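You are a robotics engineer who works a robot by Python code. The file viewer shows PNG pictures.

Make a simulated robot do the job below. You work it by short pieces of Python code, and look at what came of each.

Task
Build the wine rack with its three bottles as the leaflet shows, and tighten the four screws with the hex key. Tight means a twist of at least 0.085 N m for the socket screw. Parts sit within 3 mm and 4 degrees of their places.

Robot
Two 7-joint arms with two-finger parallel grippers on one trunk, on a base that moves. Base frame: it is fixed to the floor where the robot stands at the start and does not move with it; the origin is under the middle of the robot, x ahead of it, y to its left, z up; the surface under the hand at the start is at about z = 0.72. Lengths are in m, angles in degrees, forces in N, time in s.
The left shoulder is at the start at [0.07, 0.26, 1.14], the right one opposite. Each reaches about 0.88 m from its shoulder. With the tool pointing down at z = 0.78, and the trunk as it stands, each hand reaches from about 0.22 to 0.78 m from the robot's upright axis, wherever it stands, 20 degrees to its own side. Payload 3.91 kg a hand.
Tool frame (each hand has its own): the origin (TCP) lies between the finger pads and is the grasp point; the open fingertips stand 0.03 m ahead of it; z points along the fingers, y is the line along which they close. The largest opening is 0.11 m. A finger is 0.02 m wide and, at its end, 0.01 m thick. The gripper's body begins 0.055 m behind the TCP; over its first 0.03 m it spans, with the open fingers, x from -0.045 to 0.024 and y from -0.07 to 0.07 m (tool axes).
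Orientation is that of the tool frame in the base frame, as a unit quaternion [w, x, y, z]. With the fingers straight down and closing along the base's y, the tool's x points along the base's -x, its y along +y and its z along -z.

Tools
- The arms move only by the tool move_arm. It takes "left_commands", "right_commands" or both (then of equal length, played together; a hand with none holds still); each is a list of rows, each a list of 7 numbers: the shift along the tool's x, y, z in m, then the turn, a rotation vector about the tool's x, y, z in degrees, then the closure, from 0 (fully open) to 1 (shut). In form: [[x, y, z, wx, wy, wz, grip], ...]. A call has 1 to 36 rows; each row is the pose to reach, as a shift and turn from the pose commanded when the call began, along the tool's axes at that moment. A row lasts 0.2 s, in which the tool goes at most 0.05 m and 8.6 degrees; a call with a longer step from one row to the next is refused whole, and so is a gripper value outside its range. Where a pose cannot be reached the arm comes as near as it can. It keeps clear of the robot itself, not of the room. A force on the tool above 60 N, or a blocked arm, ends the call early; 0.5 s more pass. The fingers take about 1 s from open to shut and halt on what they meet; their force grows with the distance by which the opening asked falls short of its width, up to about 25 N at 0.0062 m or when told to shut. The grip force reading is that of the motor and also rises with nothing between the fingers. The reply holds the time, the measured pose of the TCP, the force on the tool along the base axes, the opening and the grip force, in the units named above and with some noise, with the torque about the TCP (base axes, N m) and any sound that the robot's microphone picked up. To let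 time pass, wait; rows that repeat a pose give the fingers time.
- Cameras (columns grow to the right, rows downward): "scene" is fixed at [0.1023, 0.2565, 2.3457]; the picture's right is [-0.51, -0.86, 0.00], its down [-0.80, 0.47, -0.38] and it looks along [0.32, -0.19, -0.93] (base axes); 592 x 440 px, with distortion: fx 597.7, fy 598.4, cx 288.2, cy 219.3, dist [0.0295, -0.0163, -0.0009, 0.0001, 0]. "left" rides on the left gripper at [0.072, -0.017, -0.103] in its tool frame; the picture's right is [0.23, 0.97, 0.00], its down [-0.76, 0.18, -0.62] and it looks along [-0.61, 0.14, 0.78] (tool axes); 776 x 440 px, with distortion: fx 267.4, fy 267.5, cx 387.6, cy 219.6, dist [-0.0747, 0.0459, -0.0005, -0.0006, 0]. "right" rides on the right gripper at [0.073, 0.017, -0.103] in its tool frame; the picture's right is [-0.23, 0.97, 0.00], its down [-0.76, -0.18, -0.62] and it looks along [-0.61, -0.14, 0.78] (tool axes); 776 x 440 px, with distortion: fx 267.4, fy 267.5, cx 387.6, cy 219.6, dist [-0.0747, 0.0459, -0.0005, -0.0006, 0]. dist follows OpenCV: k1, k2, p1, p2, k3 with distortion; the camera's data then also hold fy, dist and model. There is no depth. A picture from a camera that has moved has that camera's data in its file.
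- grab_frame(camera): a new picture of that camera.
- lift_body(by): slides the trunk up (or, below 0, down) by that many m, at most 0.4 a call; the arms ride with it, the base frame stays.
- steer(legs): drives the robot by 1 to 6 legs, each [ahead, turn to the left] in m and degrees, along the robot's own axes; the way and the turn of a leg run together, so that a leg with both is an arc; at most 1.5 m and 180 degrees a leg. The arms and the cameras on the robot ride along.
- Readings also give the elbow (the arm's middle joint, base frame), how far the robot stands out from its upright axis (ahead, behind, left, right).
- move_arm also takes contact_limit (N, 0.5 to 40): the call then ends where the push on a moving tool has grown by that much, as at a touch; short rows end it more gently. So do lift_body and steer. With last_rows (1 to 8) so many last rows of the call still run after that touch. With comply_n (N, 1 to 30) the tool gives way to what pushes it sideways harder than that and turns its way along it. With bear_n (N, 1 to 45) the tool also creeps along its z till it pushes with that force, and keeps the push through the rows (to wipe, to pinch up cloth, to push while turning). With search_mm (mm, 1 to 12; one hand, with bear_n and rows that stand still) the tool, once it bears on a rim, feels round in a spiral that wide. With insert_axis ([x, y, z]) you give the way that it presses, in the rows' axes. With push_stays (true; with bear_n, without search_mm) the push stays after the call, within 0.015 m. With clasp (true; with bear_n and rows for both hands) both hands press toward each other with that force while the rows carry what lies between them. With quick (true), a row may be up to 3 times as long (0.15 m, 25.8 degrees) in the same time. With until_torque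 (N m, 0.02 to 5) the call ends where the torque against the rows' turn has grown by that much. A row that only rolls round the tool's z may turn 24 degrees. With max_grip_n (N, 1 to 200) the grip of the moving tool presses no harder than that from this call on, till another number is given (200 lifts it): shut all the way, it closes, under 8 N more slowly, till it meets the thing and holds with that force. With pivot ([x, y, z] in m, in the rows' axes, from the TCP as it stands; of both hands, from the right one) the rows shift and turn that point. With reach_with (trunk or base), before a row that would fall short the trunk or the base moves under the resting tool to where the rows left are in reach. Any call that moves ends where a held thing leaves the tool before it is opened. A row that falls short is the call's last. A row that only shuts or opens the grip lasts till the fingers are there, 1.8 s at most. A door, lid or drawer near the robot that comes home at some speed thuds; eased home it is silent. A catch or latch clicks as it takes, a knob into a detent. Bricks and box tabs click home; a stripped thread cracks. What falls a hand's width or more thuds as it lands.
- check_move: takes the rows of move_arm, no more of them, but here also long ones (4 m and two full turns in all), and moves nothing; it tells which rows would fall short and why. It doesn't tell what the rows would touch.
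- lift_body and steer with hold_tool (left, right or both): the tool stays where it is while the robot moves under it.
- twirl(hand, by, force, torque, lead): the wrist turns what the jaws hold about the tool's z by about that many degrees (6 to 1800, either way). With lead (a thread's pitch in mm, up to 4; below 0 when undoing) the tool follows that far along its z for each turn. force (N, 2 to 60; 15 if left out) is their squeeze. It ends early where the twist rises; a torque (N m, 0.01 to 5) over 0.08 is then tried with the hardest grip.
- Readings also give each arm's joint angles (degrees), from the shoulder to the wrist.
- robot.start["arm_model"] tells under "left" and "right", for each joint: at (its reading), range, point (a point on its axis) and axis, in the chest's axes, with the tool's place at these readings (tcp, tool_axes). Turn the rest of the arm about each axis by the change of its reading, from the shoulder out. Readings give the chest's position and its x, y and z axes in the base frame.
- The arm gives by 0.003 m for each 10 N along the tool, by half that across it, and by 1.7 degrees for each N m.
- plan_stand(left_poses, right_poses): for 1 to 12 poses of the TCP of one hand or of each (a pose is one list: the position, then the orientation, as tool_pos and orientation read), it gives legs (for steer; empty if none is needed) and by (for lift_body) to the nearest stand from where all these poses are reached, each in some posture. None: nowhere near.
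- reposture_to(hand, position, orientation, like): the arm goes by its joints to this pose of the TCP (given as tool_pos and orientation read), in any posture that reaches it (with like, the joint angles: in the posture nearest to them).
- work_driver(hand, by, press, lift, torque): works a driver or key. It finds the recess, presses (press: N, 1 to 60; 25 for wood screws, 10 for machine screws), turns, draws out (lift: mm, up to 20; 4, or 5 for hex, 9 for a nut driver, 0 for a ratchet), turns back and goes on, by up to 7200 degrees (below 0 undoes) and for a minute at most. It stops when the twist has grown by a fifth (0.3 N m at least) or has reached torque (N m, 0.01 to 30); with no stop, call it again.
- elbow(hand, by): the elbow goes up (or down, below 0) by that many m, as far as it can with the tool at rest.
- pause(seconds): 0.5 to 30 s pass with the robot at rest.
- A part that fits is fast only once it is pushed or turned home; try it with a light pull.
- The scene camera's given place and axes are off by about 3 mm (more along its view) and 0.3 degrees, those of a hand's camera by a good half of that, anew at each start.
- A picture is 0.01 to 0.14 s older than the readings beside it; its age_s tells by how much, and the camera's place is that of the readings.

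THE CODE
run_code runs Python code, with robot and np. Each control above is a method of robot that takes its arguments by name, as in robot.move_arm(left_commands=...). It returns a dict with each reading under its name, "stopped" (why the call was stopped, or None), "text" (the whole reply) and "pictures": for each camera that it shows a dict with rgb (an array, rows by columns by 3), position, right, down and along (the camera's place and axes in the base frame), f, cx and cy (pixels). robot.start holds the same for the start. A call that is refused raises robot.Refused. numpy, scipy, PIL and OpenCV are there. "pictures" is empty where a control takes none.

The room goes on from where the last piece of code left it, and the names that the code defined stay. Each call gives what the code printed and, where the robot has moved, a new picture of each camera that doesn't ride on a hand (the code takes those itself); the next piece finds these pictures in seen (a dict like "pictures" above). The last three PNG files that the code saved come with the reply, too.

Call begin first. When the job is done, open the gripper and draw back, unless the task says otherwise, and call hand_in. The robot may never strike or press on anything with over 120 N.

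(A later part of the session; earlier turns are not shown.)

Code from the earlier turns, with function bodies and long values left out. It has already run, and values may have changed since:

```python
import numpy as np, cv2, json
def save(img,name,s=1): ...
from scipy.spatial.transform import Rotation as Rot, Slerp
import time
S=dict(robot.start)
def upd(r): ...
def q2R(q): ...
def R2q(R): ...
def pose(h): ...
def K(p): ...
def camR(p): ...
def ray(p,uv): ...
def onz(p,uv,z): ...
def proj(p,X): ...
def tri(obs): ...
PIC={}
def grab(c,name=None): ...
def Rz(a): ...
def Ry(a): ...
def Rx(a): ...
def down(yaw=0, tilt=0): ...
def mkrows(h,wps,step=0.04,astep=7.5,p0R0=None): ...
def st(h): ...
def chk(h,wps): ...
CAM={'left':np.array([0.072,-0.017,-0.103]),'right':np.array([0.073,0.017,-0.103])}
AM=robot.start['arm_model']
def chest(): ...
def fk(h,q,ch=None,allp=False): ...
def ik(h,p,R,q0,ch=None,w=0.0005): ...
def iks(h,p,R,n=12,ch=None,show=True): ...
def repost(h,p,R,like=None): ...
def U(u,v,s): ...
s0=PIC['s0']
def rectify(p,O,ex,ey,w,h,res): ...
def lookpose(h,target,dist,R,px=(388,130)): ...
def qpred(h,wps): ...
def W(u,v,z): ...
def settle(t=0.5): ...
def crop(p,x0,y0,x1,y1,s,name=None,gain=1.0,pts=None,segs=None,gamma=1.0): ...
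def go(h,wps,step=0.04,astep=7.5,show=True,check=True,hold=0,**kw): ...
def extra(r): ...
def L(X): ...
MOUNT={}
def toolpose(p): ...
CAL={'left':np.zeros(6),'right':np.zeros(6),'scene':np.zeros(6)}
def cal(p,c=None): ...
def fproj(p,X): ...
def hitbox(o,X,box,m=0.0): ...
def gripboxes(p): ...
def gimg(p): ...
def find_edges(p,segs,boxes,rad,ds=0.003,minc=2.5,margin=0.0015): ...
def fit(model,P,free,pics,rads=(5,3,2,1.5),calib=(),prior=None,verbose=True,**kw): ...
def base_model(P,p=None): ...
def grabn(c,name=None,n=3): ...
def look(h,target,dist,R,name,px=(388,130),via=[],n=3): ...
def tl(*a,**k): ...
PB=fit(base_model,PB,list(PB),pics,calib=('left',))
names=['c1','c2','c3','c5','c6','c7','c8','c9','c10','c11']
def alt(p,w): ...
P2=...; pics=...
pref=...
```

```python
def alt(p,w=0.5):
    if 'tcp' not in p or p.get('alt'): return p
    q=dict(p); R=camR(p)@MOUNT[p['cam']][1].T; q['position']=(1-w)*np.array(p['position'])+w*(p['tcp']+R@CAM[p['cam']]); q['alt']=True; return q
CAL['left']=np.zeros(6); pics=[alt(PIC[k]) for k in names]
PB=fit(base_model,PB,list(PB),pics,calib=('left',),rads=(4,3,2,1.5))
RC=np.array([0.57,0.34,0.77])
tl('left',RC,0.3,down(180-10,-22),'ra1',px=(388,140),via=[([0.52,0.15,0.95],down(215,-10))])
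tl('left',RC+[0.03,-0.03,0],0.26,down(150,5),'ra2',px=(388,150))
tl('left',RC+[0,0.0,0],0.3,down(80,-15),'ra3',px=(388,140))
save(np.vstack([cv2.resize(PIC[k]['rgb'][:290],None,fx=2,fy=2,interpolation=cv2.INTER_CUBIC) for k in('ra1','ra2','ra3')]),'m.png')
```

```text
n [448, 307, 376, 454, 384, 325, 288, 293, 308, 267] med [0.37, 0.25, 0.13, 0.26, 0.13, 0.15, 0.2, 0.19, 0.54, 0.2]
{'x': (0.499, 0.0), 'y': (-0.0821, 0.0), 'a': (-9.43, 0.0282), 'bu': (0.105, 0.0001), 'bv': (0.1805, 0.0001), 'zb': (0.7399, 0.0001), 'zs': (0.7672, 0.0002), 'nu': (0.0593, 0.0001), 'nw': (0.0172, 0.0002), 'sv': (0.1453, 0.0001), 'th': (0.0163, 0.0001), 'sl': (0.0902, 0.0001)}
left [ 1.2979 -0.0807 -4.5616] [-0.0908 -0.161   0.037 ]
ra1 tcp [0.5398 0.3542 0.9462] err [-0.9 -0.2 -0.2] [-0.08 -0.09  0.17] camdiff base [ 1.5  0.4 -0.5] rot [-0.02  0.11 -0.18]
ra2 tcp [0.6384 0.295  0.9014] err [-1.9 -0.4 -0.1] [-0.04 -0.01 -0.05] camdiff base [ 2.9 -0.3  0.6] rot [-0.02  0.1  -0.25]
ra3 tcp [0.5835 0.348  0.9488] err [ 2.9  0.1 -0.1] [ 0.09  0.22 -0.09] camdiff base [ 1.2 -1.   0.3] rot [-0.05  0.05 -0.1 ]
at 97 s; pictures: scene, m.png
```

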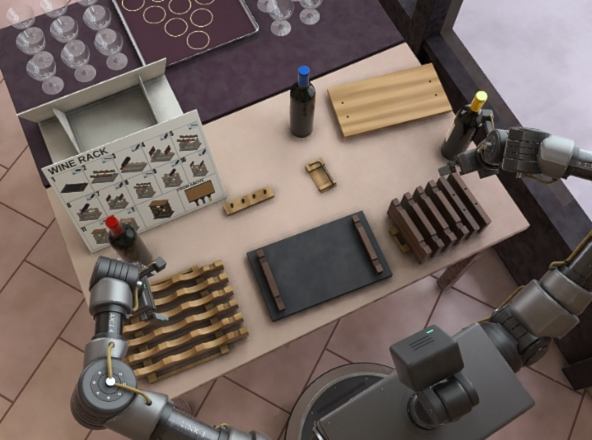

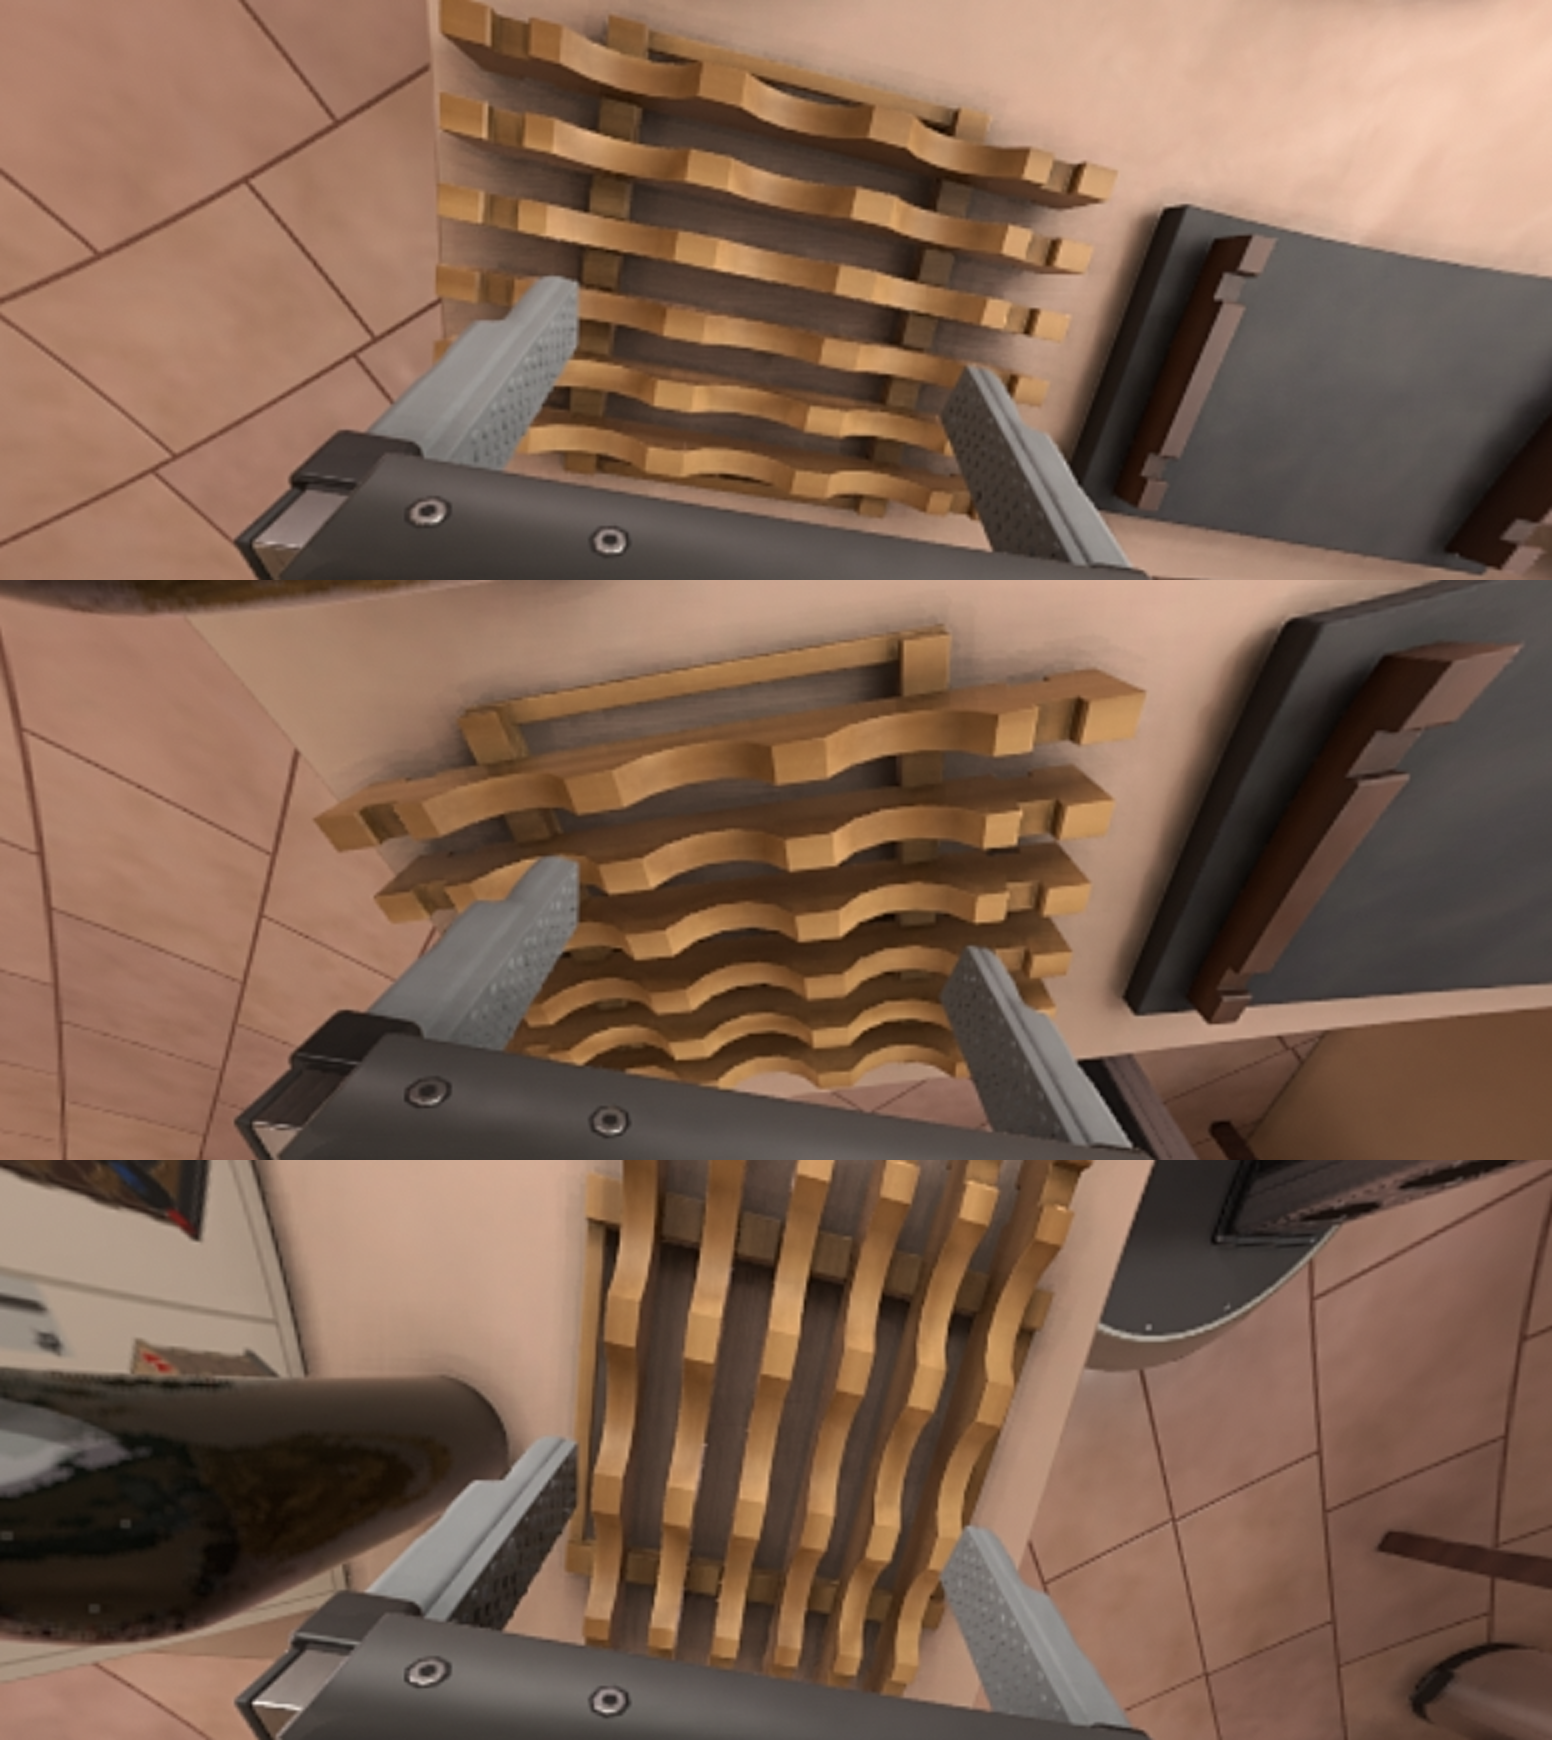

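```python
def CP(k): return cal(alt(PIC[k]))
a1,a2,a3=CP('ra1'),CP('ra2'),CP('ra3')
for n,a,b in [('R far',(1117,170),(1145,692)),('R near',(1110,199),(1136,737)),('L near',(441,28),(333,851)),('hump R far r',(912,117),(827,738)),('hump R far l',(875,107),(772,746)),('humpL far r',(747,72),(614,771)),('humpL far l',(702,61),(567,779)),('r2 R far',(1092,245),(1114,799)),('r3 R far',(1070,316),(1090,884))]:
    X,e=tri([(a1,U(*a,2)),(a2,U(b[0],b[1]-580,2))]); print(n,X,np.round(np.array(e)*1000,1))
```

```text
R far [0.6385 0.1527 0.7729] [0.5 0.5]
R near [0.6234 0.1543 0.7743] [0.7 0.7]
L near [0.6781 0.4993 0.7766] [0.8 0.8]
hump R far r [0.6563 0.271  0.7708] [0.8 0.8]
hump R far l [0.6596 0.2922 0.7721] [0.1 0.1]
humpL far r [0.6702 0.3579 0.7735] [0.2 0.2]
humpL far l [0.6734 0.3795 0.7726] [0.7 0.7]
r2 R far [0.599  0.1588 0.7726] [0.6 0.6]
r3 R far [0.559  0.1652 0.7733] [0.3 0.3]
at 97 s; pictures: none, as the robot has not moved
```

```python
RG=dict(hl=0.175,th=0.016,nv=0.1453,nw=0.018,pit=0.088,ch=0.066,sd=0.016,H=0.045,nd=0.011)
def rail_geom(c,R,G,full=False):
    # origin: middle of the rail's top plane; x across, y along, z up
    T=lambda u,v,z:c+R@np.array([u,v,z]); t=G['th']/2; segs=[];boxes=[]
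    n0,n1=G['nv']-G['nw']/2,G['nv']+G['nw']/2; hc=G['ch']/2; pit=G['pit']
    for s in(1,-1):
        for v0,v1 in[(hc,pit-hc),(pit+hc,n0),(n1,G['hl'])]:
            v0,v1=sorted([s*v0,s*v1])
            segs+=[(T(-t,v0,0),T(-t,v1,0)),(T(t,v0,0),T(t,v1,0)),(T(-t,v0,0),T(t,v0,0)),(T(-t,v1,0),T(t,v1,0))]
            boxes.append((c,R,(-t,v0,-G['sd']),(t,v1,0)))
        for u in(t,-t): segs.append((T(u,s*G['hl'],0),T(u,s*G['hl'],-G['H'])))
    rr=(hc**2+G['sd']**2)/(2*G['sd'])
    for m in(-1,0,1):
        vs=np.linspace(-hc,hc,7); zs=rr-G['sd']-np.sqrt(rr**2-vs**2)
        for u in(t,-t):
            for i in range(6): segs.append((T(u,m*pit+vs[i],zs[i]),T(u,m*pit+vs[i+1],zs[i+1])))
    boxes.append((c,R,(-t,-G['hl'],-G['H']),(t,G['hl'],-G['sd'])))
    if full:
        for u in(t,-t):
            for v0,v1 in[(-G['hl'],-n1),(-n0,n0),(n1,G['hl'])]: segs.append((T(u,v0,-G['H']),T(u,v1,-G['H'])))
    return segs,boxes
def rails_model(P,p=None):
    segs=[];boxes=[]
    for i in P['ids']:
        s,b=rail_geom(np.array([P[f'x{i}'],P[f'y{i}'],P['z']]),Rz(P[f'a{i}']),P); segs+=s;boxes+=b
    return segs,boxes
PR=dict(RG,z=0.773,ids=list(range(6)))
for i in range(6):
    c=np.array([0.658,0.3265,0])-Rz(-9.1)@np.array([0.04*i,0,0]); PR.update({f'x{i}':c[0],f'y{i}':c[1],f'a{i}':-9.1})
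pics=[alt(PIC[k]) for k in('ra1','ra2','ra3')]
t0=time.time()
PR=fit(rails_model,PR,[f'{k}{i}' for i in range(6) for k in 'xya']+['z','hl','th','nv','nw','pit','ch','sd'],pics,rads=(3,2,1.5),ds=0.005); print(time.time()-t0)
save(np.vstack([crop(cal(p),150,0,650,280,3,segs=rails_model(PR)[0]) for p in pics[:2]]),'m.png')
```

```text
n [820, 676, 634] med [0.26, 0.2, 0.69]
{'x0': (0.6578, 0.0), 'y0': (0.3267, 0.0001), 'a0': (-8.87, 0.0237), 'x1': (0.6182, 0.0), 'y1': (0.3328, 0.0001), 'a1': (-8.86, 0.0244), 'x2': (0.5787, 0.0001), 'y2': (0.339, 0.0001), 'a2': (-8.92, 0.0347), 'x3': (0.5393, 0.0001), 'y3': (0.3452, 0.0001), 'a3': (-8.89, 0.0571), 'x4': (0.4998, 0.0001), 'y4': (0.3512, 0.0002), 'a4': (-8.9, 0.0779), 'x5': (0.4605, 0.0001), 'y5': (0.3574, 0.0002), 'a5': (-8.96, 0.0917), 'z': (0.7737, 0.0001), 'hl': (0.1749, 0.0001), 'th': (0.0162, 0.0), 'nv': (0.1445, 0.0002), 'nw': (0.0171, 0.0003), 'pit': (0.0884, 0.0001), 'ch': (0.0669, 0.0001), 'sd': (0.0188, 0.0002)}
31.869789361953735
at 97 s; pictures: m.png
```

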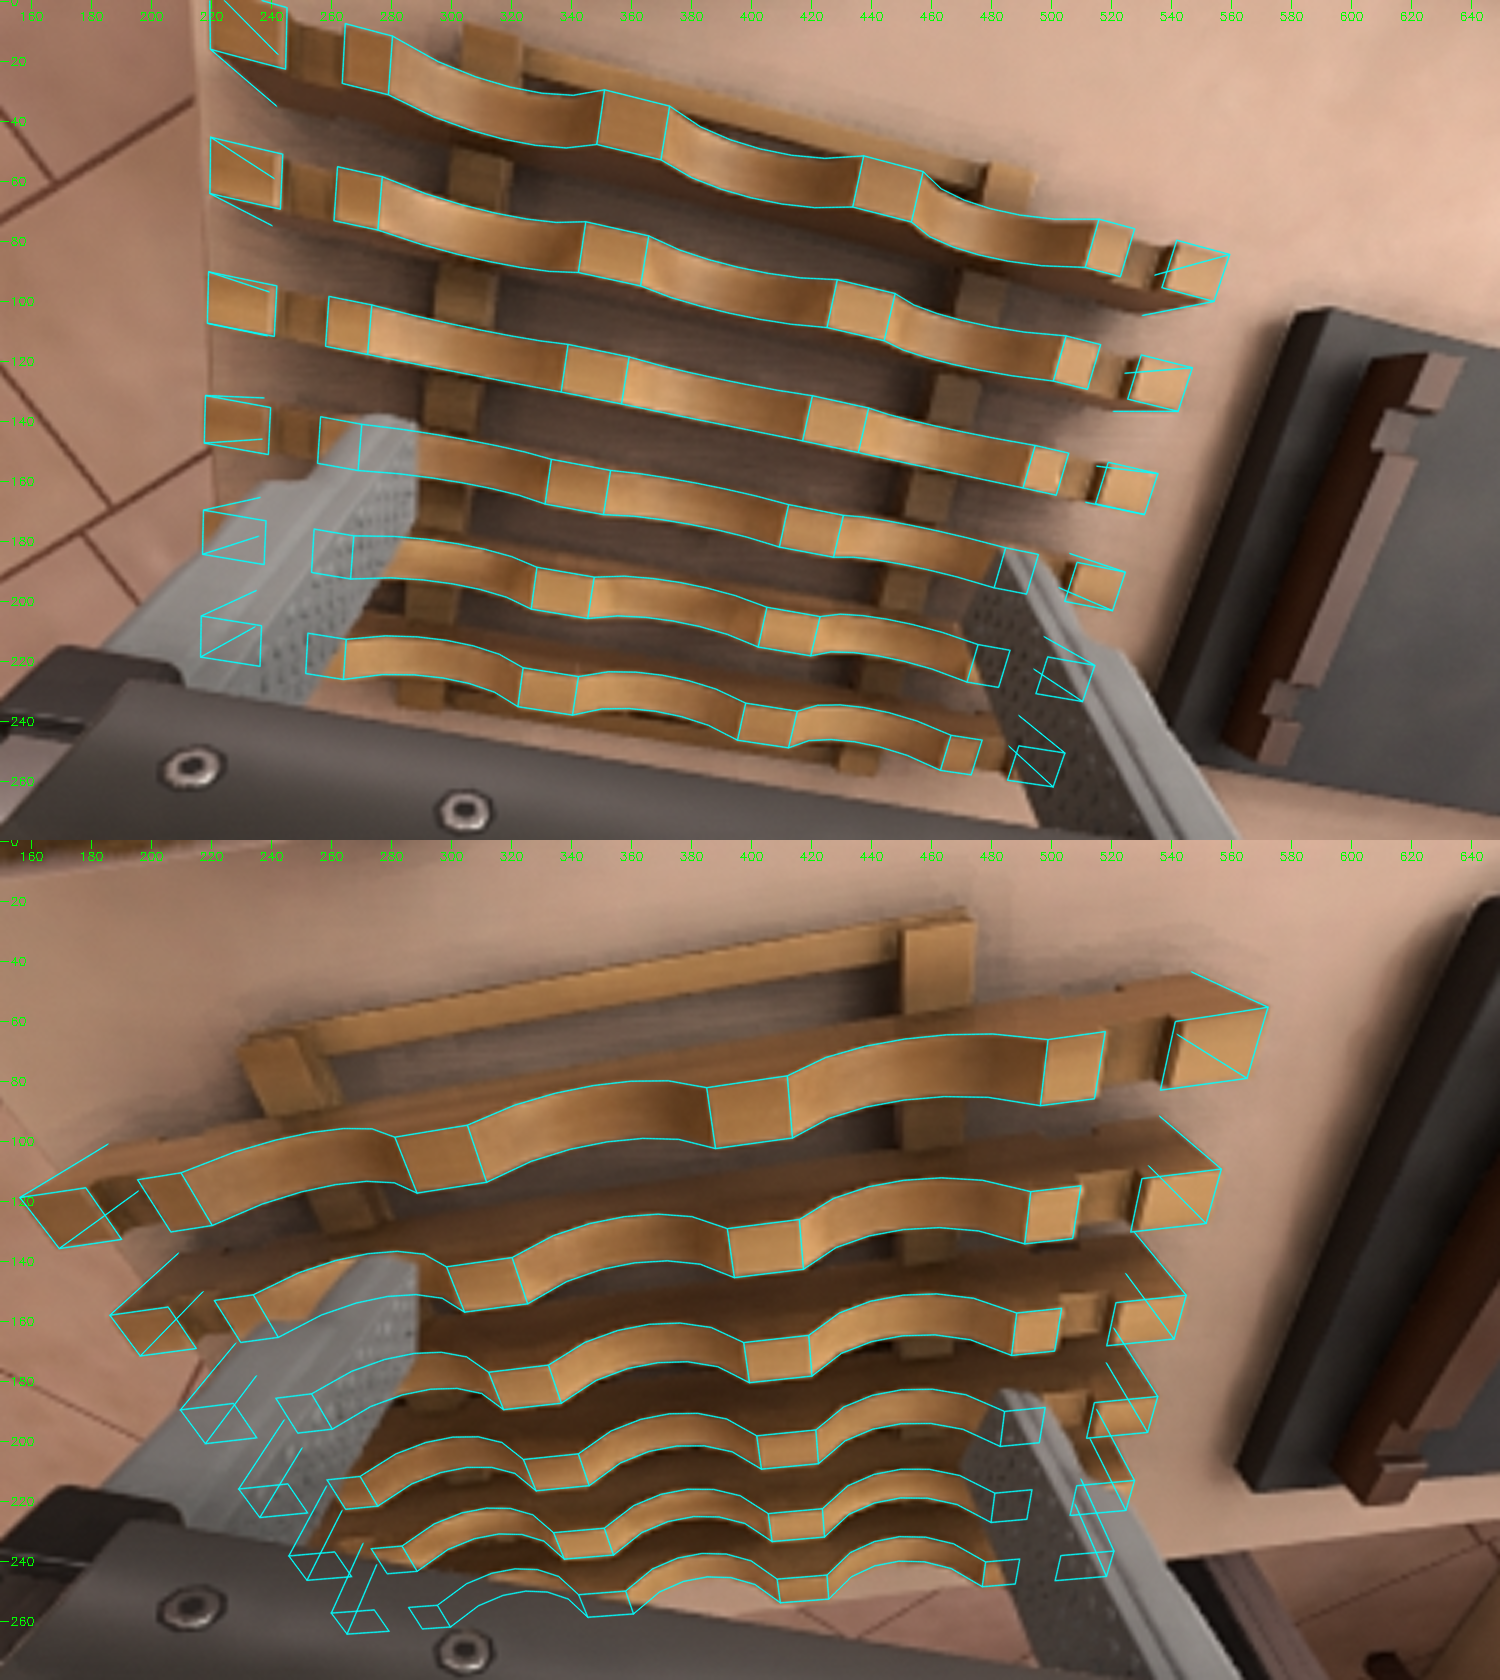

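```python
print([np.round(onz(s0,U(*uv,3),0.47),2) for uv in [(1268,127),(1530,520),(1776,860),(1355,90),(1680,570)]])
r1=PIC['r1']; print([np.round(onz(r1,U(*uv,2),0.47),2) for uv in [(1315,10),(1240,430),(1480,5),(1310,600)]])
st('right'); print(S['right_elbow'])
for q in ([-10,100,20,120,-70,14,-25],[20,90,-10,120,-70,14,-25],[70,78,-60,120,-70,14,-25],[110,50,-105,120,-70,14,-25]):
    p,R,pts=fk('right',q,allp=True); print(q,p,R[:,2],'elbow',pts[3],'wrist',pts[5])
```

```text
[array([ 1.13, -0.95,  0.47]), array([ 0.52, -0.88,  0.47]), array([ 0.06, -0.85,  0.47]), array([ 1.12, -1.08,  0.47]), array([ 0.38, -0.99,  0.47])]
[array([ 0.62, -0.92,  0.47]), array([ 0.17, -0.88,  0.47]), array([ 0.57, -1.04,  0.47]), array([-0.12, -0.98,  0.47])]
right p [ 0.4485 -0.4446  1.0833] z [ 0.3291 -0.0612 -0.9423] x [ 0.9273 -0.1674  0.3348] F [0.0, -0.9, 0.2] T [0.01, 0.02, -0.02] gap 0.1101 gf 0.1 q [-18.4, 123.8, 31.8, 123.5, -69.3, 13.8, -24.6] stop: None
[0.1651, -0.564, 1.3492]
[-10, 100, 20, 120, -70, 14, -25] [ 0.4159 -0.483   0.9916] [ 0.3131  0.2308 -0.9212] elbow [ 0.1109 -0.63    1.2145] wrist [ 0.3563 -0.5268  1.1666]
[20, 90, -10, 120, -70, 14, -25] [ 0.4094 -0.4639  0.9547] [ 0.3224  0.3754 -0.869 ] elbow [ 0.0995 -0.6376  1.1499] wrist [ 0.348  -0.5352  1.1198]
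[70, 78, -60, 120, -70, 14, -25] [ 0.4415 -0.3794  0.943 ] [ 0.2367  0.492  -0.8378] elbow [ 0.1729 -0.6237  1.1232] wrist [ 0.3964 -0.4729  1.1022]
[110, 50, -105, 120, -70, 14, -25] [ 0.4651 -0.2693  0.9525] [ 0.0351  0.2394 -0.9703] elbow [ 0.3219 -0.5298  1.228 ] wrist [ 0.4582 -0.3147  1.1368]
at 97 s; pictures: none, as the robot has not moved
```

```python
for q in ([-5,97,30,115,-70,14,-25],[75,82,-52,115,-70,14,-25],[125,50,-112,115,-70,14,-25]):
    p,R,pts=fk('right',q,allp=True); print(q,p,R[:,2],'elbow',pts[3])
    r=repost('right',p,R,like=q); print(S['right_elbow'])
```

```text
[-5, 97, 30, 115, -70, 14, -25] [ 0.4622 -0.4932  1.0834] [ 0.562   0.2726 -0.7809] elbow [ 0.1011 -0.6329  1.2035]
right p [ 0.4621 -0.4927  1.0828] z [ 0.5642  0.2759 -0.7781] x [ 0.757  -0.549   0.3543] F [-0.7, 0.0, 0.3] T [0.01, 0.03, -0.01] gap 0.1101 gf 0.0 q [-3.6, 96.6, 28.9, 115.4, -70.1, 13.9, -25.0] stop: None
[0.0994, -0.6332, 1.2021]
[75, 82, -52, 115, -70, 14, -25] [ 0.4834 -0.43    1.0345] [ 0.4841  0.4558 -0.7469] elbow [ 0.1482 -0.6303  1.1432]
right p [ 0.4851 -0.4293  1.0343] z [ 0.4808  0.4597 -0.7467] x [ 0.8366 -0.4955  0.2336] F [-0.1, -0.3, -0.3] T [-0.03, 0.0, -0.02] gap 0.1101 gf 0.0 q [63.3, 80.8, -39.3, 115.0, -72.1, 13.0, -25.8] stop: None
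[0.1522, -0.6344, 1.1392]
[125, 50, -112, 115, -70, 14, -25] [ 0.5153 -0.3052  1.0405] [ 0.2395  0.1744 -0.9551] elbow [ 0.2936 -0.5305  1.2942]
right p [ 0.5152 -0.3047  1.0408] z [ 0.239   0.1772 -0.9547] x [0.9699 0.0042 0.2436] F [0.0, -0.5, 0.4] T [0.01, 0.0, -0.03] gap 0.1101 gf 0.1 q [124.4, 50.2, -111.2, 115.1, -70.3, 13.8, -25.0] stop: None
[0.2966, -0.5333, 1.2908]
at 105 s; pictures: scene
```

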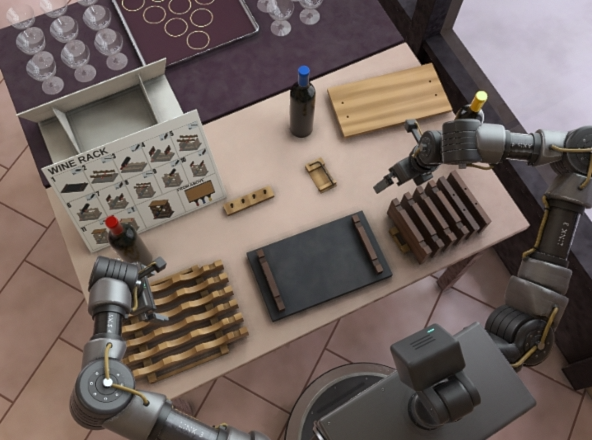

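```python
def rod(a,t):
    Kx=np.array([[0,-a[2],a[1]],[a[2],0,-a[0]],[-a[1],a[0],0]]); return np.eye(3)+np.sin(t)*Kx+(1-np.cos(t))*(Kx@Kx)
_AM={h:dict(ax=[np.array(a)/np.linalg.norm(a) for a in AM[h]['axis']],pt=[np.array(a) for a in AM[h]['point']],at=np.array(AM[h]['at']),tcp=np.array(AM[h]['tcp']),R=np.array(AM[h]['tool_axes']).T,rg=np.array(AM[h]['range'])) for h in AM}
def fkj(h,q,ch):
    m=_AM[h]; R=ch[1]; t=ch[0]; P=[];A=[]
    for i in range(7):
        P.append(R@m['pt'][i]+t); A.append(R@m['ax'][i])
        R=R@rod(m['ax'][i],np.radians(q[i]-m['at'][i])); t=P[-1]-R@m['pt'][i]
    p=R@m['tcp']+t; P=np.array(P);A=np.array(A)
    return p,R@m['R'],np.vstack([np.cross(A,p-P).T,A.T]),P
def ik(h,p,R,q0,ch=None,it=60):
    ch=ch or chest(); rg=_AM[h]['rg']; mid=rg.mean(1); half=(rg[:,1]-rg[:,0])/2; q=np.clip(np.array(q0,float),rg[:,0],rg[:,1])
    Wt=np.array([1,1,1,.3,.3,.3])
    for i in range(it):
        pp,RR,J,_=fkj(h,q,ch); e=np.r_[p-pp,Rot.from_matrix(R@RR.T).as_rotvec()]*Wt; J=J*Wt[:,None]
        Ji=J.T@np.linalg.inv(J@J.T+1e-4*np.eye(6)); g=-((q-mid)/half)**7*(0.25 if i<it-10 else 0)
        dq=Ji@e+(np.eye(7)-Ji@J)@g; dq*=min(1,0.4/np.abs(dq).max()); q=np.clip(q+np.degrees(dq),rg[:,0],rg[:,1])
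    return q,float(np.linalg.norm(e)),float(np.min(np.minimum(q-rg[:,0],rg[:,1]-q)))
QN={'left':[105,11,-119,102,-62,9,0],'right':[105,32,-121,109,-64,5,0]}
def CH(x,y,hd,z): return np.array([x,y,z]),Rz(hd)
def tst(h,p,R,ch,q0=None):
    q,e,m=ik(h,np.array(p),R,q0 or QN[h],ch); return f"{round(m) if e<0.002 else 'X'}"
C0=np.array([0.499,-0.0821,0.72]); A0=-9.43
for hd in (0,-9.4,-15):
  for z in (1.14,1.24,1.34):
    ch=CH(0,0,hd,z)
    print(hd,z,'Lpick',[tst('left',p,down(81),ch) for p in[(0.658,0.327,0.763),(0.46,0.357,0.763)]],'Lplace',[tst('left',W(-0.059,0,zz),down(81),ch) for zz in(0.06,0.17,0.28,0.35)],
      'Rpick',[tst('right',p,down(171),ch) for p in[(0.45,-0.33,0.82),(0.42,-0.53,0.82)]],'RplaceL',[tst('right',W(0,0.145,zz),down(171),ch) for zz in(0.13,0.24,0.35,0.42)],'RplaceR',[tst('right',W(0,-0.145,zz),down(171),ch) for zz in(0.13,0.35)])
```

```text
0 1.14 Lpick ['19', '17'] Lplace ['10', '11', '12', '12'] Rpick ['14', '9'] RplaceL ['10', '10', '9', '5'] RplaceR ['16', '14']
0 1.24 Lpick ['11', '24'] Lplace ['9', '10', '11', '12'] Rpick ['17', '19'] RplaceL ['9', '10', '10', '9'] RplaceR ['17', '15']
0 1.34 Lpick ['X', '22'] Lplace ['7', '9', '10', '10'] Rpick ['23', '30'] RplaceL ['5', '9', '10', '10'] RplaceR ['20', '16']
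-9.4 1.14 Lpick ['22', '15'] Lplace ['18', '20', '21', '21'] Rpick ['16', '13'] RplaceL ['X', 'X', 'X', 'X'] RplaceR ['18', '16']
-9.4 1.24 Lpick ['20', '25'] Lplace ['17', '18', '20', '21'] Rpick ['18', '18'] RplaceL ['X', 'X', 'X', 'X'] RplaceR ['18', '17']
-9.4 1.34 Lpick ['9', '23'] Lplace ['19', '17', '18', '20'] Rpick ['21', '25'] RplaceL ['X', 'X', 'X', 'X'] RplaceR ['19', '18']
-15 1.14 Lpick ['20', '14'] Lplace ['18', '20', '21', '20'] Rpick ['17', '14'] RplaceL ['X', 'X', 'X', 'X'] RplaceR ['18', '17']
-15 1.24 Lpick ['21', '27'] Lplace ['18', '18', '20', '21'] Rpick ['18', '18'] RplaceL ['X', 'X', 'X', 'X'] RplaceR ['18', '18']
-15 1.34 Lpick ['21', '24'] Lplace ['20', '18', '19', '20'] Rpick ['21', '24'] RplaceL ['X', 'X', 'X', 'X'] RplaceR ['18', '18']
at 105 s; pictures: none, as the robot has not moved
```

```python
upd(robot.lift_body(by=0.06)); settle(); print(S['chest position'])
tl('right',W(0,-0.02,0.02),0.36,down(180+A0,-25),'d1')
tl('right',W(0,-0.02,0.02),0.36,down(225+A0,-10),'d2')
tl('right',W(0,-0.05,0.02),0.33,down(270+A0,0),'d3',px=(388,110))
tl('right',W(0,-0.05,0.02),0.33,down(180+A0,-40),'d4',via=[([0.48,-0.1,0.96],down(220,-10))])
tl('right',W(0,-0.05,0.02),0.33,down(135+A0,-10),'d5')
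tl('right',W(0,-0.05,0.02),0.33,down(90+A0,0),'d6')
tl('right',W(0,-0.05,0.02),0.33,down(50+A0,-10),'d7')
tl('right',W(0,0.0,0.02),0.27,down(135+A0,0),'d8')
pics=[alt(PIC[k]) for k in names+[f'd{i}' for i in range(1,9)] if k in PIC]
PB=fit(base_model,PB,list(PB),pics,calib=('left','right'),rads=(5,3,2,1.5))
```

```text
[0.0, 0.0003, 1.2115]
d1 tcp [ 0.4414 -0.1039  0.9714] err [ 3.6 -0.5 -1.7] [-0.17 -0.02  0.11] camdiff base [-0.6  0.7 -1.5] rot [-0.13  0.02  0.08]
d2 tcp [ 0.5038 -0.1069  0.9805] err [-2.7  0.8  0.6] [-0.09 -0.26 -0.28] camdiff base [ 1.  -0.3  0.7] rot [-0.03 -0.08  0.12]
d3 tcp [ 0.4971 -0.1141  0.9539] err [-0.4  1.3  0.1] [0.26 0.22 0.26] camdiff base [ 0.3 -1.6  0.4] rot [-0.1  -0.06  0.06]
d4 SKIP right hand would fall short: row 14, 15, 16 (row 14: joint 2, 4, 5 at its end (1 is at the shoulder); short by 0.009 m and 4.0 degrees; the last pose is in reach with the trunk moved by 0.05 m; with r
d5 tcp [ 0.4837 -0.1383  0.9506] err [-0.3 -1.5  0.2] [-0.13 -0.27 -0.33] camdiff base [1.3 0.7 0.2] rot [-0.1   0.09  0.1 ]
d6 tcp [ 0.4767 -0.1663  0.947 ] err [ 0.5  0.1 -0.1] [-0.16  0.01  0.1 ] camdiff base [ 0.5 -0.2  0.1] rot [ 0.02 -0.04  0.05]
d7 tcp [ 0.4848 -0.1255  0.9491] err [-0.1 -0.4 -1.3] [-0.01  0.15  0.18] camdiff base [1.  1.2 0.8] rot [0.14 0.01 0.14]
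d8 tcp [ 0.506  -0.0973  0.8923] err [0.4 0.9 1.6] [ 0.26 -0.   -0.08] camdiff base [ 0.4 -0.2 -0.8] rot [-0.03  0.    0.14]
n [440, 318, 376, 412, 382, 318, 289, 286, 308, 274, 441, 426, 318, 292, 302, 307, 199] med [0.27, 0.25, 0.23, 0.29, 0.19, 0.17, 0.22, 0.18, 0.59, 0.21, 0.22, 0.28, 0.25, 0.19, 0.2, 0.28, 0.21]
{'x': (0.4991, 0.0), 'y': (-0.0818, 0.0), 'a': (-9.42, 0.019), 'bu': (0.1046, 0.0001), 'bv': (0.1797, 0.0001), 'zb': (0.7395, 0.0001), 'zs': (0.7668, 0.0001), 'nu': (0.0591, 0.0001), 'nw': (0.0174, 0.0001), 'sv': (0.1447, 0.0001), 'th': (0.0165, 0.0), 'sl': (0.0904, 0.0002)}
left [ 1.3674 -0.4356 -3.2336] [-0.0613 -0.1759  0.0302]
right [ 1.0884  0.0643 -1.1404] [-0.0929  0.2415  0.0111]
at 128 s; pictures: scene
```

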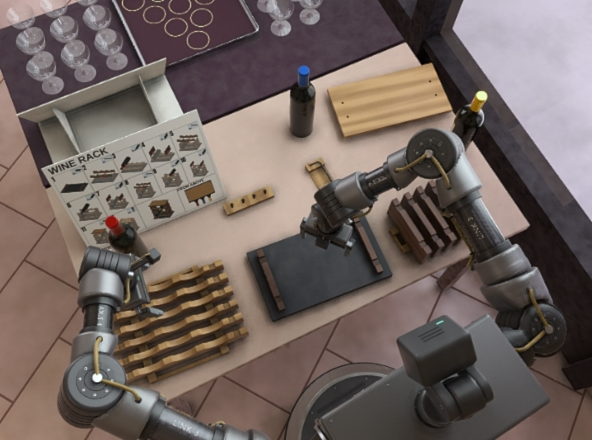

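```python
C0=np.array([PB['x'],PB['y'],0.72]); A0=PB['a']
SC=np.array([0.43,-0.42,0.83])
tl('right',SC,0.28,down(180-10,-22),'sa1',px=(388,135),via=[([0.48,-0.2,1.0],down(150,-10))])
tl('right',SC,0.28,down(250,-20),'sa2',px=(388,135))
tl('right',SC+[0,0.09,-0.04],0.25,down(260,20),'sa3',px=(388,150))
save(np.vstack([crop(PIC[k],0,0,776,290,2,gamma=0.7) for k in('sa1','sa2','sa3') if k in PIC]),'m.png')
```

```text
sa1 tcp [ 0.3937 -0.4184  0.9859] err [ 0.7  1.  -0.2] [0.05 0.12 0.19] camdiff base [ 1.4 -0.6 -0.8] rot [-0.12  0.    0.06]
sa2 tcp [ 0.4228 -0.4527  0.9876] err [-2.  -1.5  0.3] [-0.22 -0.39 -0.08] camdiff base [ 2.2 -1.   0.8] rot [ 0.1  -0.05 -0.02]
sa3 tcp [ 0.4501 -0.2656  0.9009] err [ 2.4 -0.7  1.8] [ 0.23  0.15 -0.24] camdiff base [ 0.3 -0.4 -0.4] rot [0.   0.02 0.08]
at 137 s; pictures: scene, m.png
```

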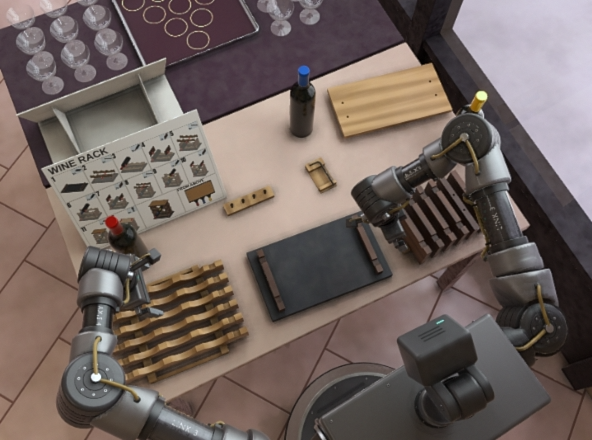

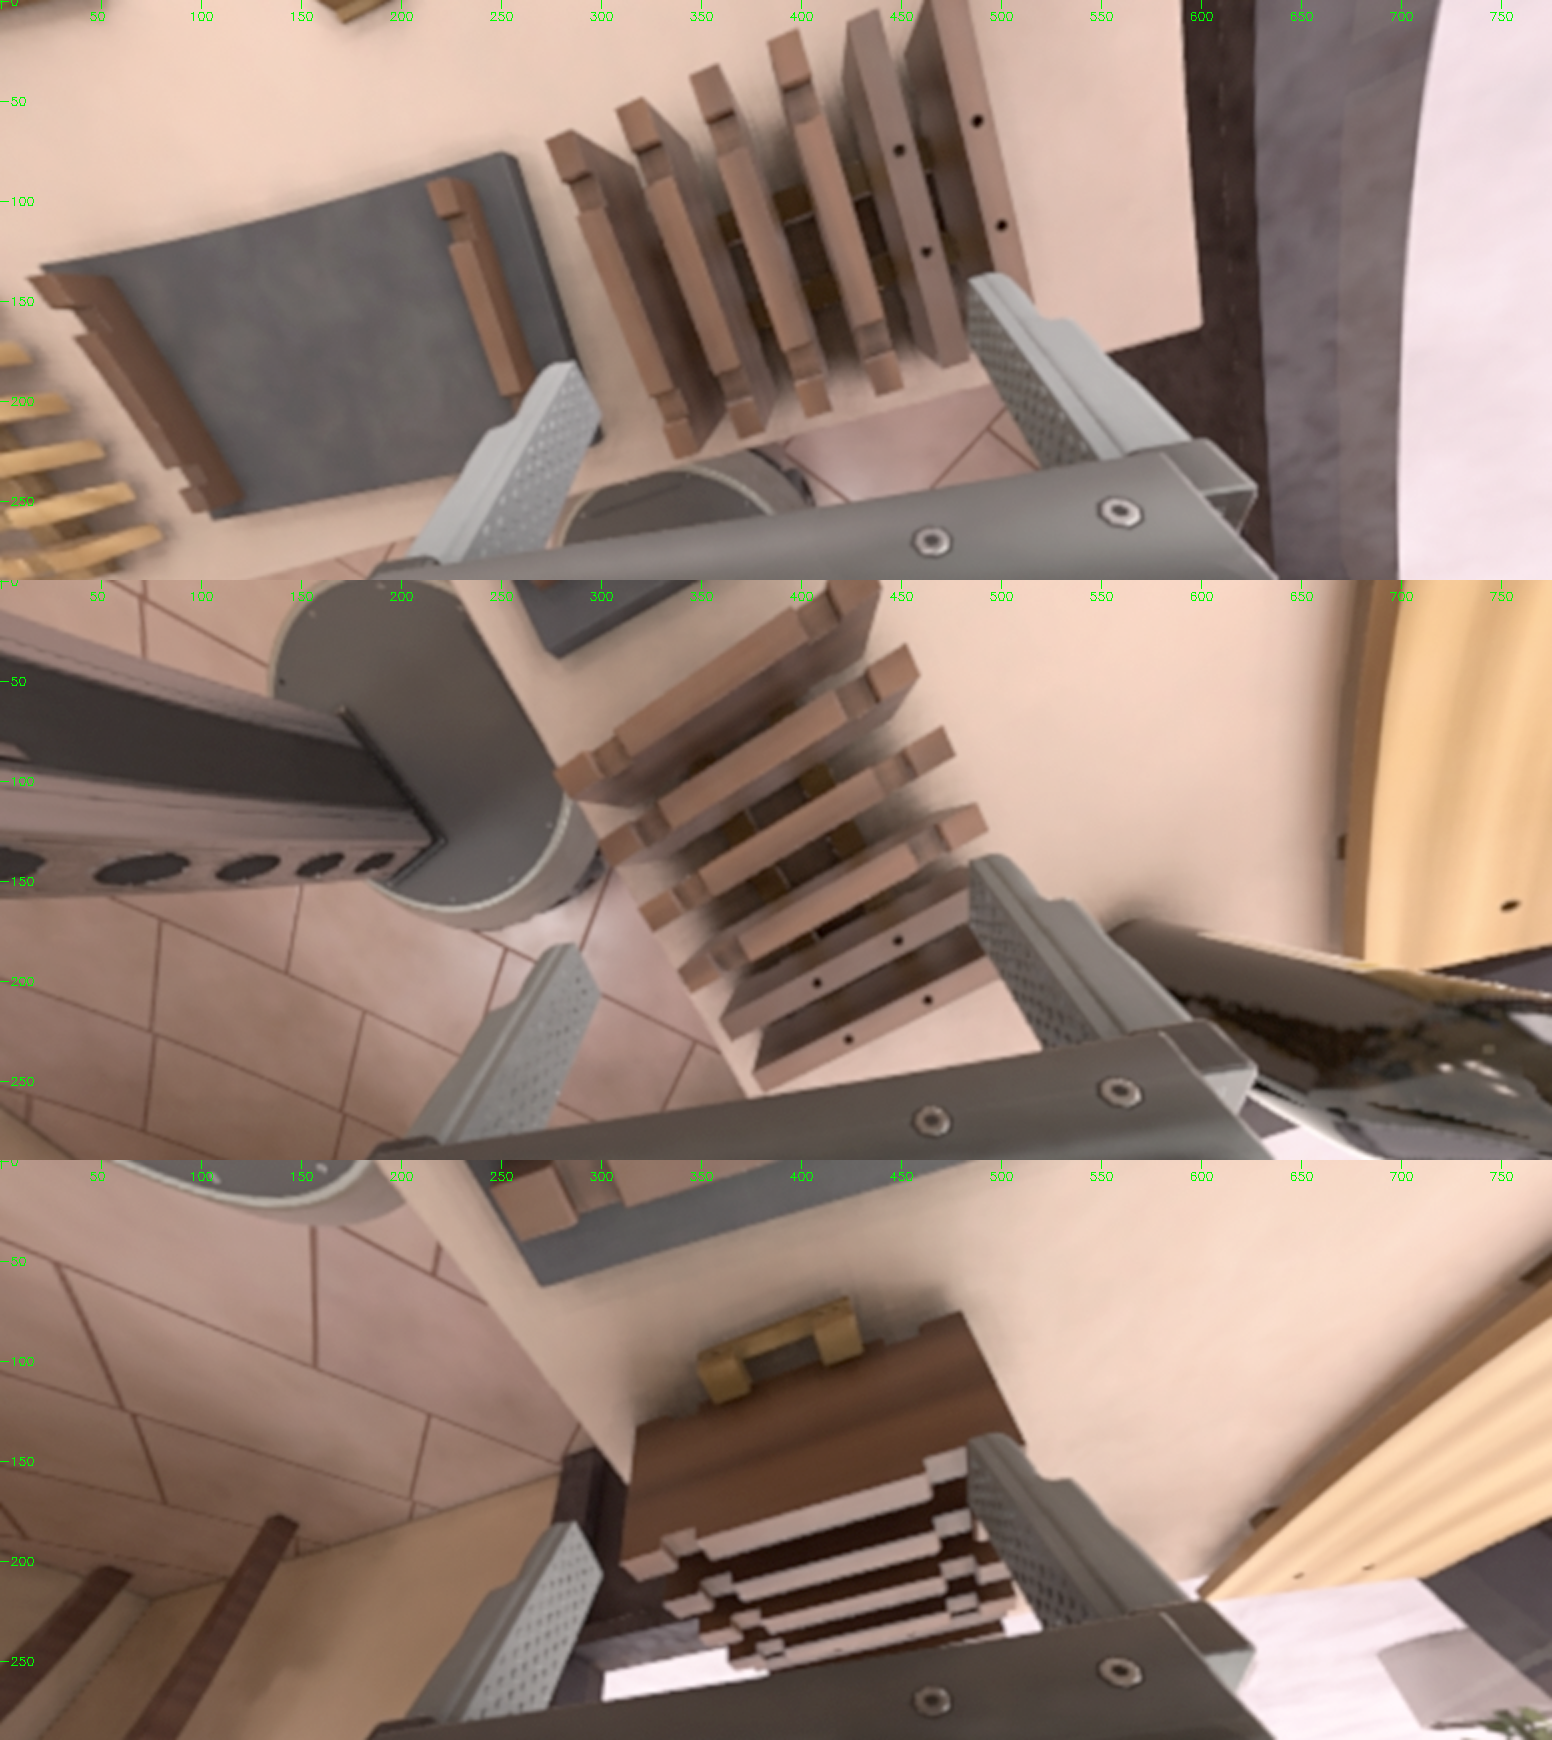

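```python
go('right',[([0.46,-0.28,0.99],down(230,0))],show=False)
a1,a2,a3=CP('sa1'),CP('sa2'),CP('sa3')
for n,a,b in [('s1 far L',(615,107),(906,644)),('s1 far R',(641,97),(920,675)),('s1 near L',(739,438),(600,841)),('s2 far L',(689,75),(944,726)),('s2 near L',(808,416),(638,908)),('s3 farL',(767,40),(977,802)),('s4 h1',(899,150),(898,940)),('s4 h2',(926,252),(817,983)),('s5 h1',(977,121),(928,1000)),('s5 h2',(1001,226),(849,1040))]:
    X,e=tri([(a1,U(*a,2)),(a2,U(b[0],b[1]-580,2))]); print(n,X,np.round(np.array(e)*1000,1))
```

```text
s1 far L [ 0.5316 -0.3776  0.8265] [0.1 0.1]
s1 far R [ 0.5316 -0.3914  0.8238] [0.6 0.6]
s1 near L [ 0.353  -0.3663  0.8152] [0.6 0.6]
s2 far L [ 0.532  -0.4166  0.82  ] [0.5 0.5]
s2 near L [ 0.3525 -0.4083  0.8232] [0.5 0.5]
s3 farL [ 0.53   -0.4566  0.8203] [0.1 0.1]
s4 h1 [ 0.4633 -0.501   0.8053] [0.1 0.1]
s4 h2 [ 0.4107 -0.4984  0.8054] [0.4 0.4]
s5 h1 [ 0.4613 -0.5413  0.8056] [0.3 0.3]
s5 h2 [ 0.409  -0.5384  0.807 ] [0.6 0.6]
at 139 s; pictures: scene
```

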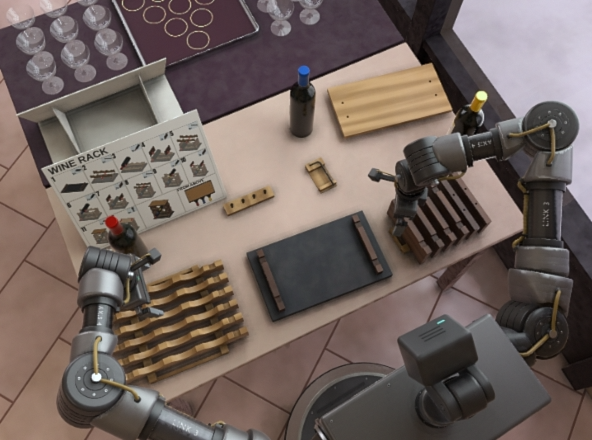

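```python
SG=dict(sl=0.09,th=0.016,nu=0.0592,nw=0.018,SH=0.092,TH=0.077,nd=0.01)
def side_geom(c,R,G,top=False,full=False):
    # origin: middle of the top face; x along, y across
    T=lambda u,v,z:c+R@np.array([u,v,z]); t=G['th']/2; segs=[];boxes=[]; H=G['TH'] if top else G['SH']
    n0,n1=G['nu']-G['nw']/2,G['nu']+G['nw']/2
    for u0,u1 in([(-G['sl'],G['sl'])] if top else [(-G['sl'],-n1),(-n0,n0),(n1,G['sl'])]):
        segs+=[(T(u0,-t,0),T(u1,-t,0)),(T(u0,t,0),T(u1,t,0)),(T(u0,-t,0),T(u0,t,0)),(T(u1,-t,0),T(u1,t,0))]
        boxes.append((c,R,(u0,-t,-G['nd']),(u1,t,0)))
    boxes.append((c,R,(-G['sl'],-t,-H),(G['sl'],t,-G['nd'])))
    for s in(1,-1):
        for v in(t,-t): segs.append((T(s*G['sl'],v,0),T(s*G['sl'],v,-H)))
    if full:
        for v in(t,-t):
            for u0,u1 in[(-G['sl'],-n1),(-n0,n0),(n1,G['sl'])]: segs.append((T(u0,v,-H),T(u1,v,-H)))
    return segs,boxes
def sides_model(P,p=None):
    segs=[];boxes=[]
    for i in P['ids']:
        s,b=side_geom(np.array([P[f'x{i}'],P[f'y{i}'],P['z' if i<4 else 'zt']]),Rz(P[f'a{i}']),P,i>=4,i==0); segs+=s;boxes+=b
    return segs,boxes
PS=dict(SG,z=0.821,zt=0.806,ids=list(range(6)))
for i in range(6):
    c=np.array([0.435,-0.54,0])+Rz(-3)@np.array([0,0.04*(5-i),0]); PS.update({f'x{i}':c[0],f'y{i}':c[1],f'a{i}':-3})
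pics=[alt(PIC[k]) for k in('sa1','sa2','sa3')]
PS=fit(sides_model,PS,[f'{k}{i}' for i in range(6) for k in 'xya']+['z','zt','sl','th','nu','nw','SH'],pics,rads=(4,3,2,1.5),ds=0.005)
save(np.vstack([crop(cal(p),250,0,550,260,3,segs=sides_model(PS)[0],gamma=0.7) for p in pics[::2]]),'m.png')
```

```text
n [577, 564, 199] med [0.25, 0.21, 0.27]
{'x0': (0.4445, 0.0001), 'y0': (-0.3399, 0.0001), 'a0': (-3.0, 0.0699), 'x1': (0.4432, 0.0002), 'y1': (-0.3796, 0.0001), 'a1': (-2.69, 0.0819), 'x2': (0.4414, 0.0002), 'y2': (-0.4192, 0.0001), 'a2': (-2.83, 0.0609), 'x3': (0.4394, 0.0002), 'y3': (-0.4597, 0.0001), 'a3': (-2.84, 0.0634), 'x4': (0.4368, 0.0003), 'y4': (-0.4993, 0.0001), 'a4': (-2.77, 0.0899), 'x5': (0.4349, 0.0003), 'y5': (-0.5388, 0.0002), 'a5': (-2.8, 0.1085), 'z': (0.8235, 0.0001), 'zt': (0.8074, 0.0006), 'sl': (0.0887, 0.0001), 'th': (0.0163, 0.0001), 'nu': (0.0594, 0.0001), 'nw': (0.0177, 0.0002), 'SH': (0.0936, 0.0004)}
at 139 s; pictures: m.png
```

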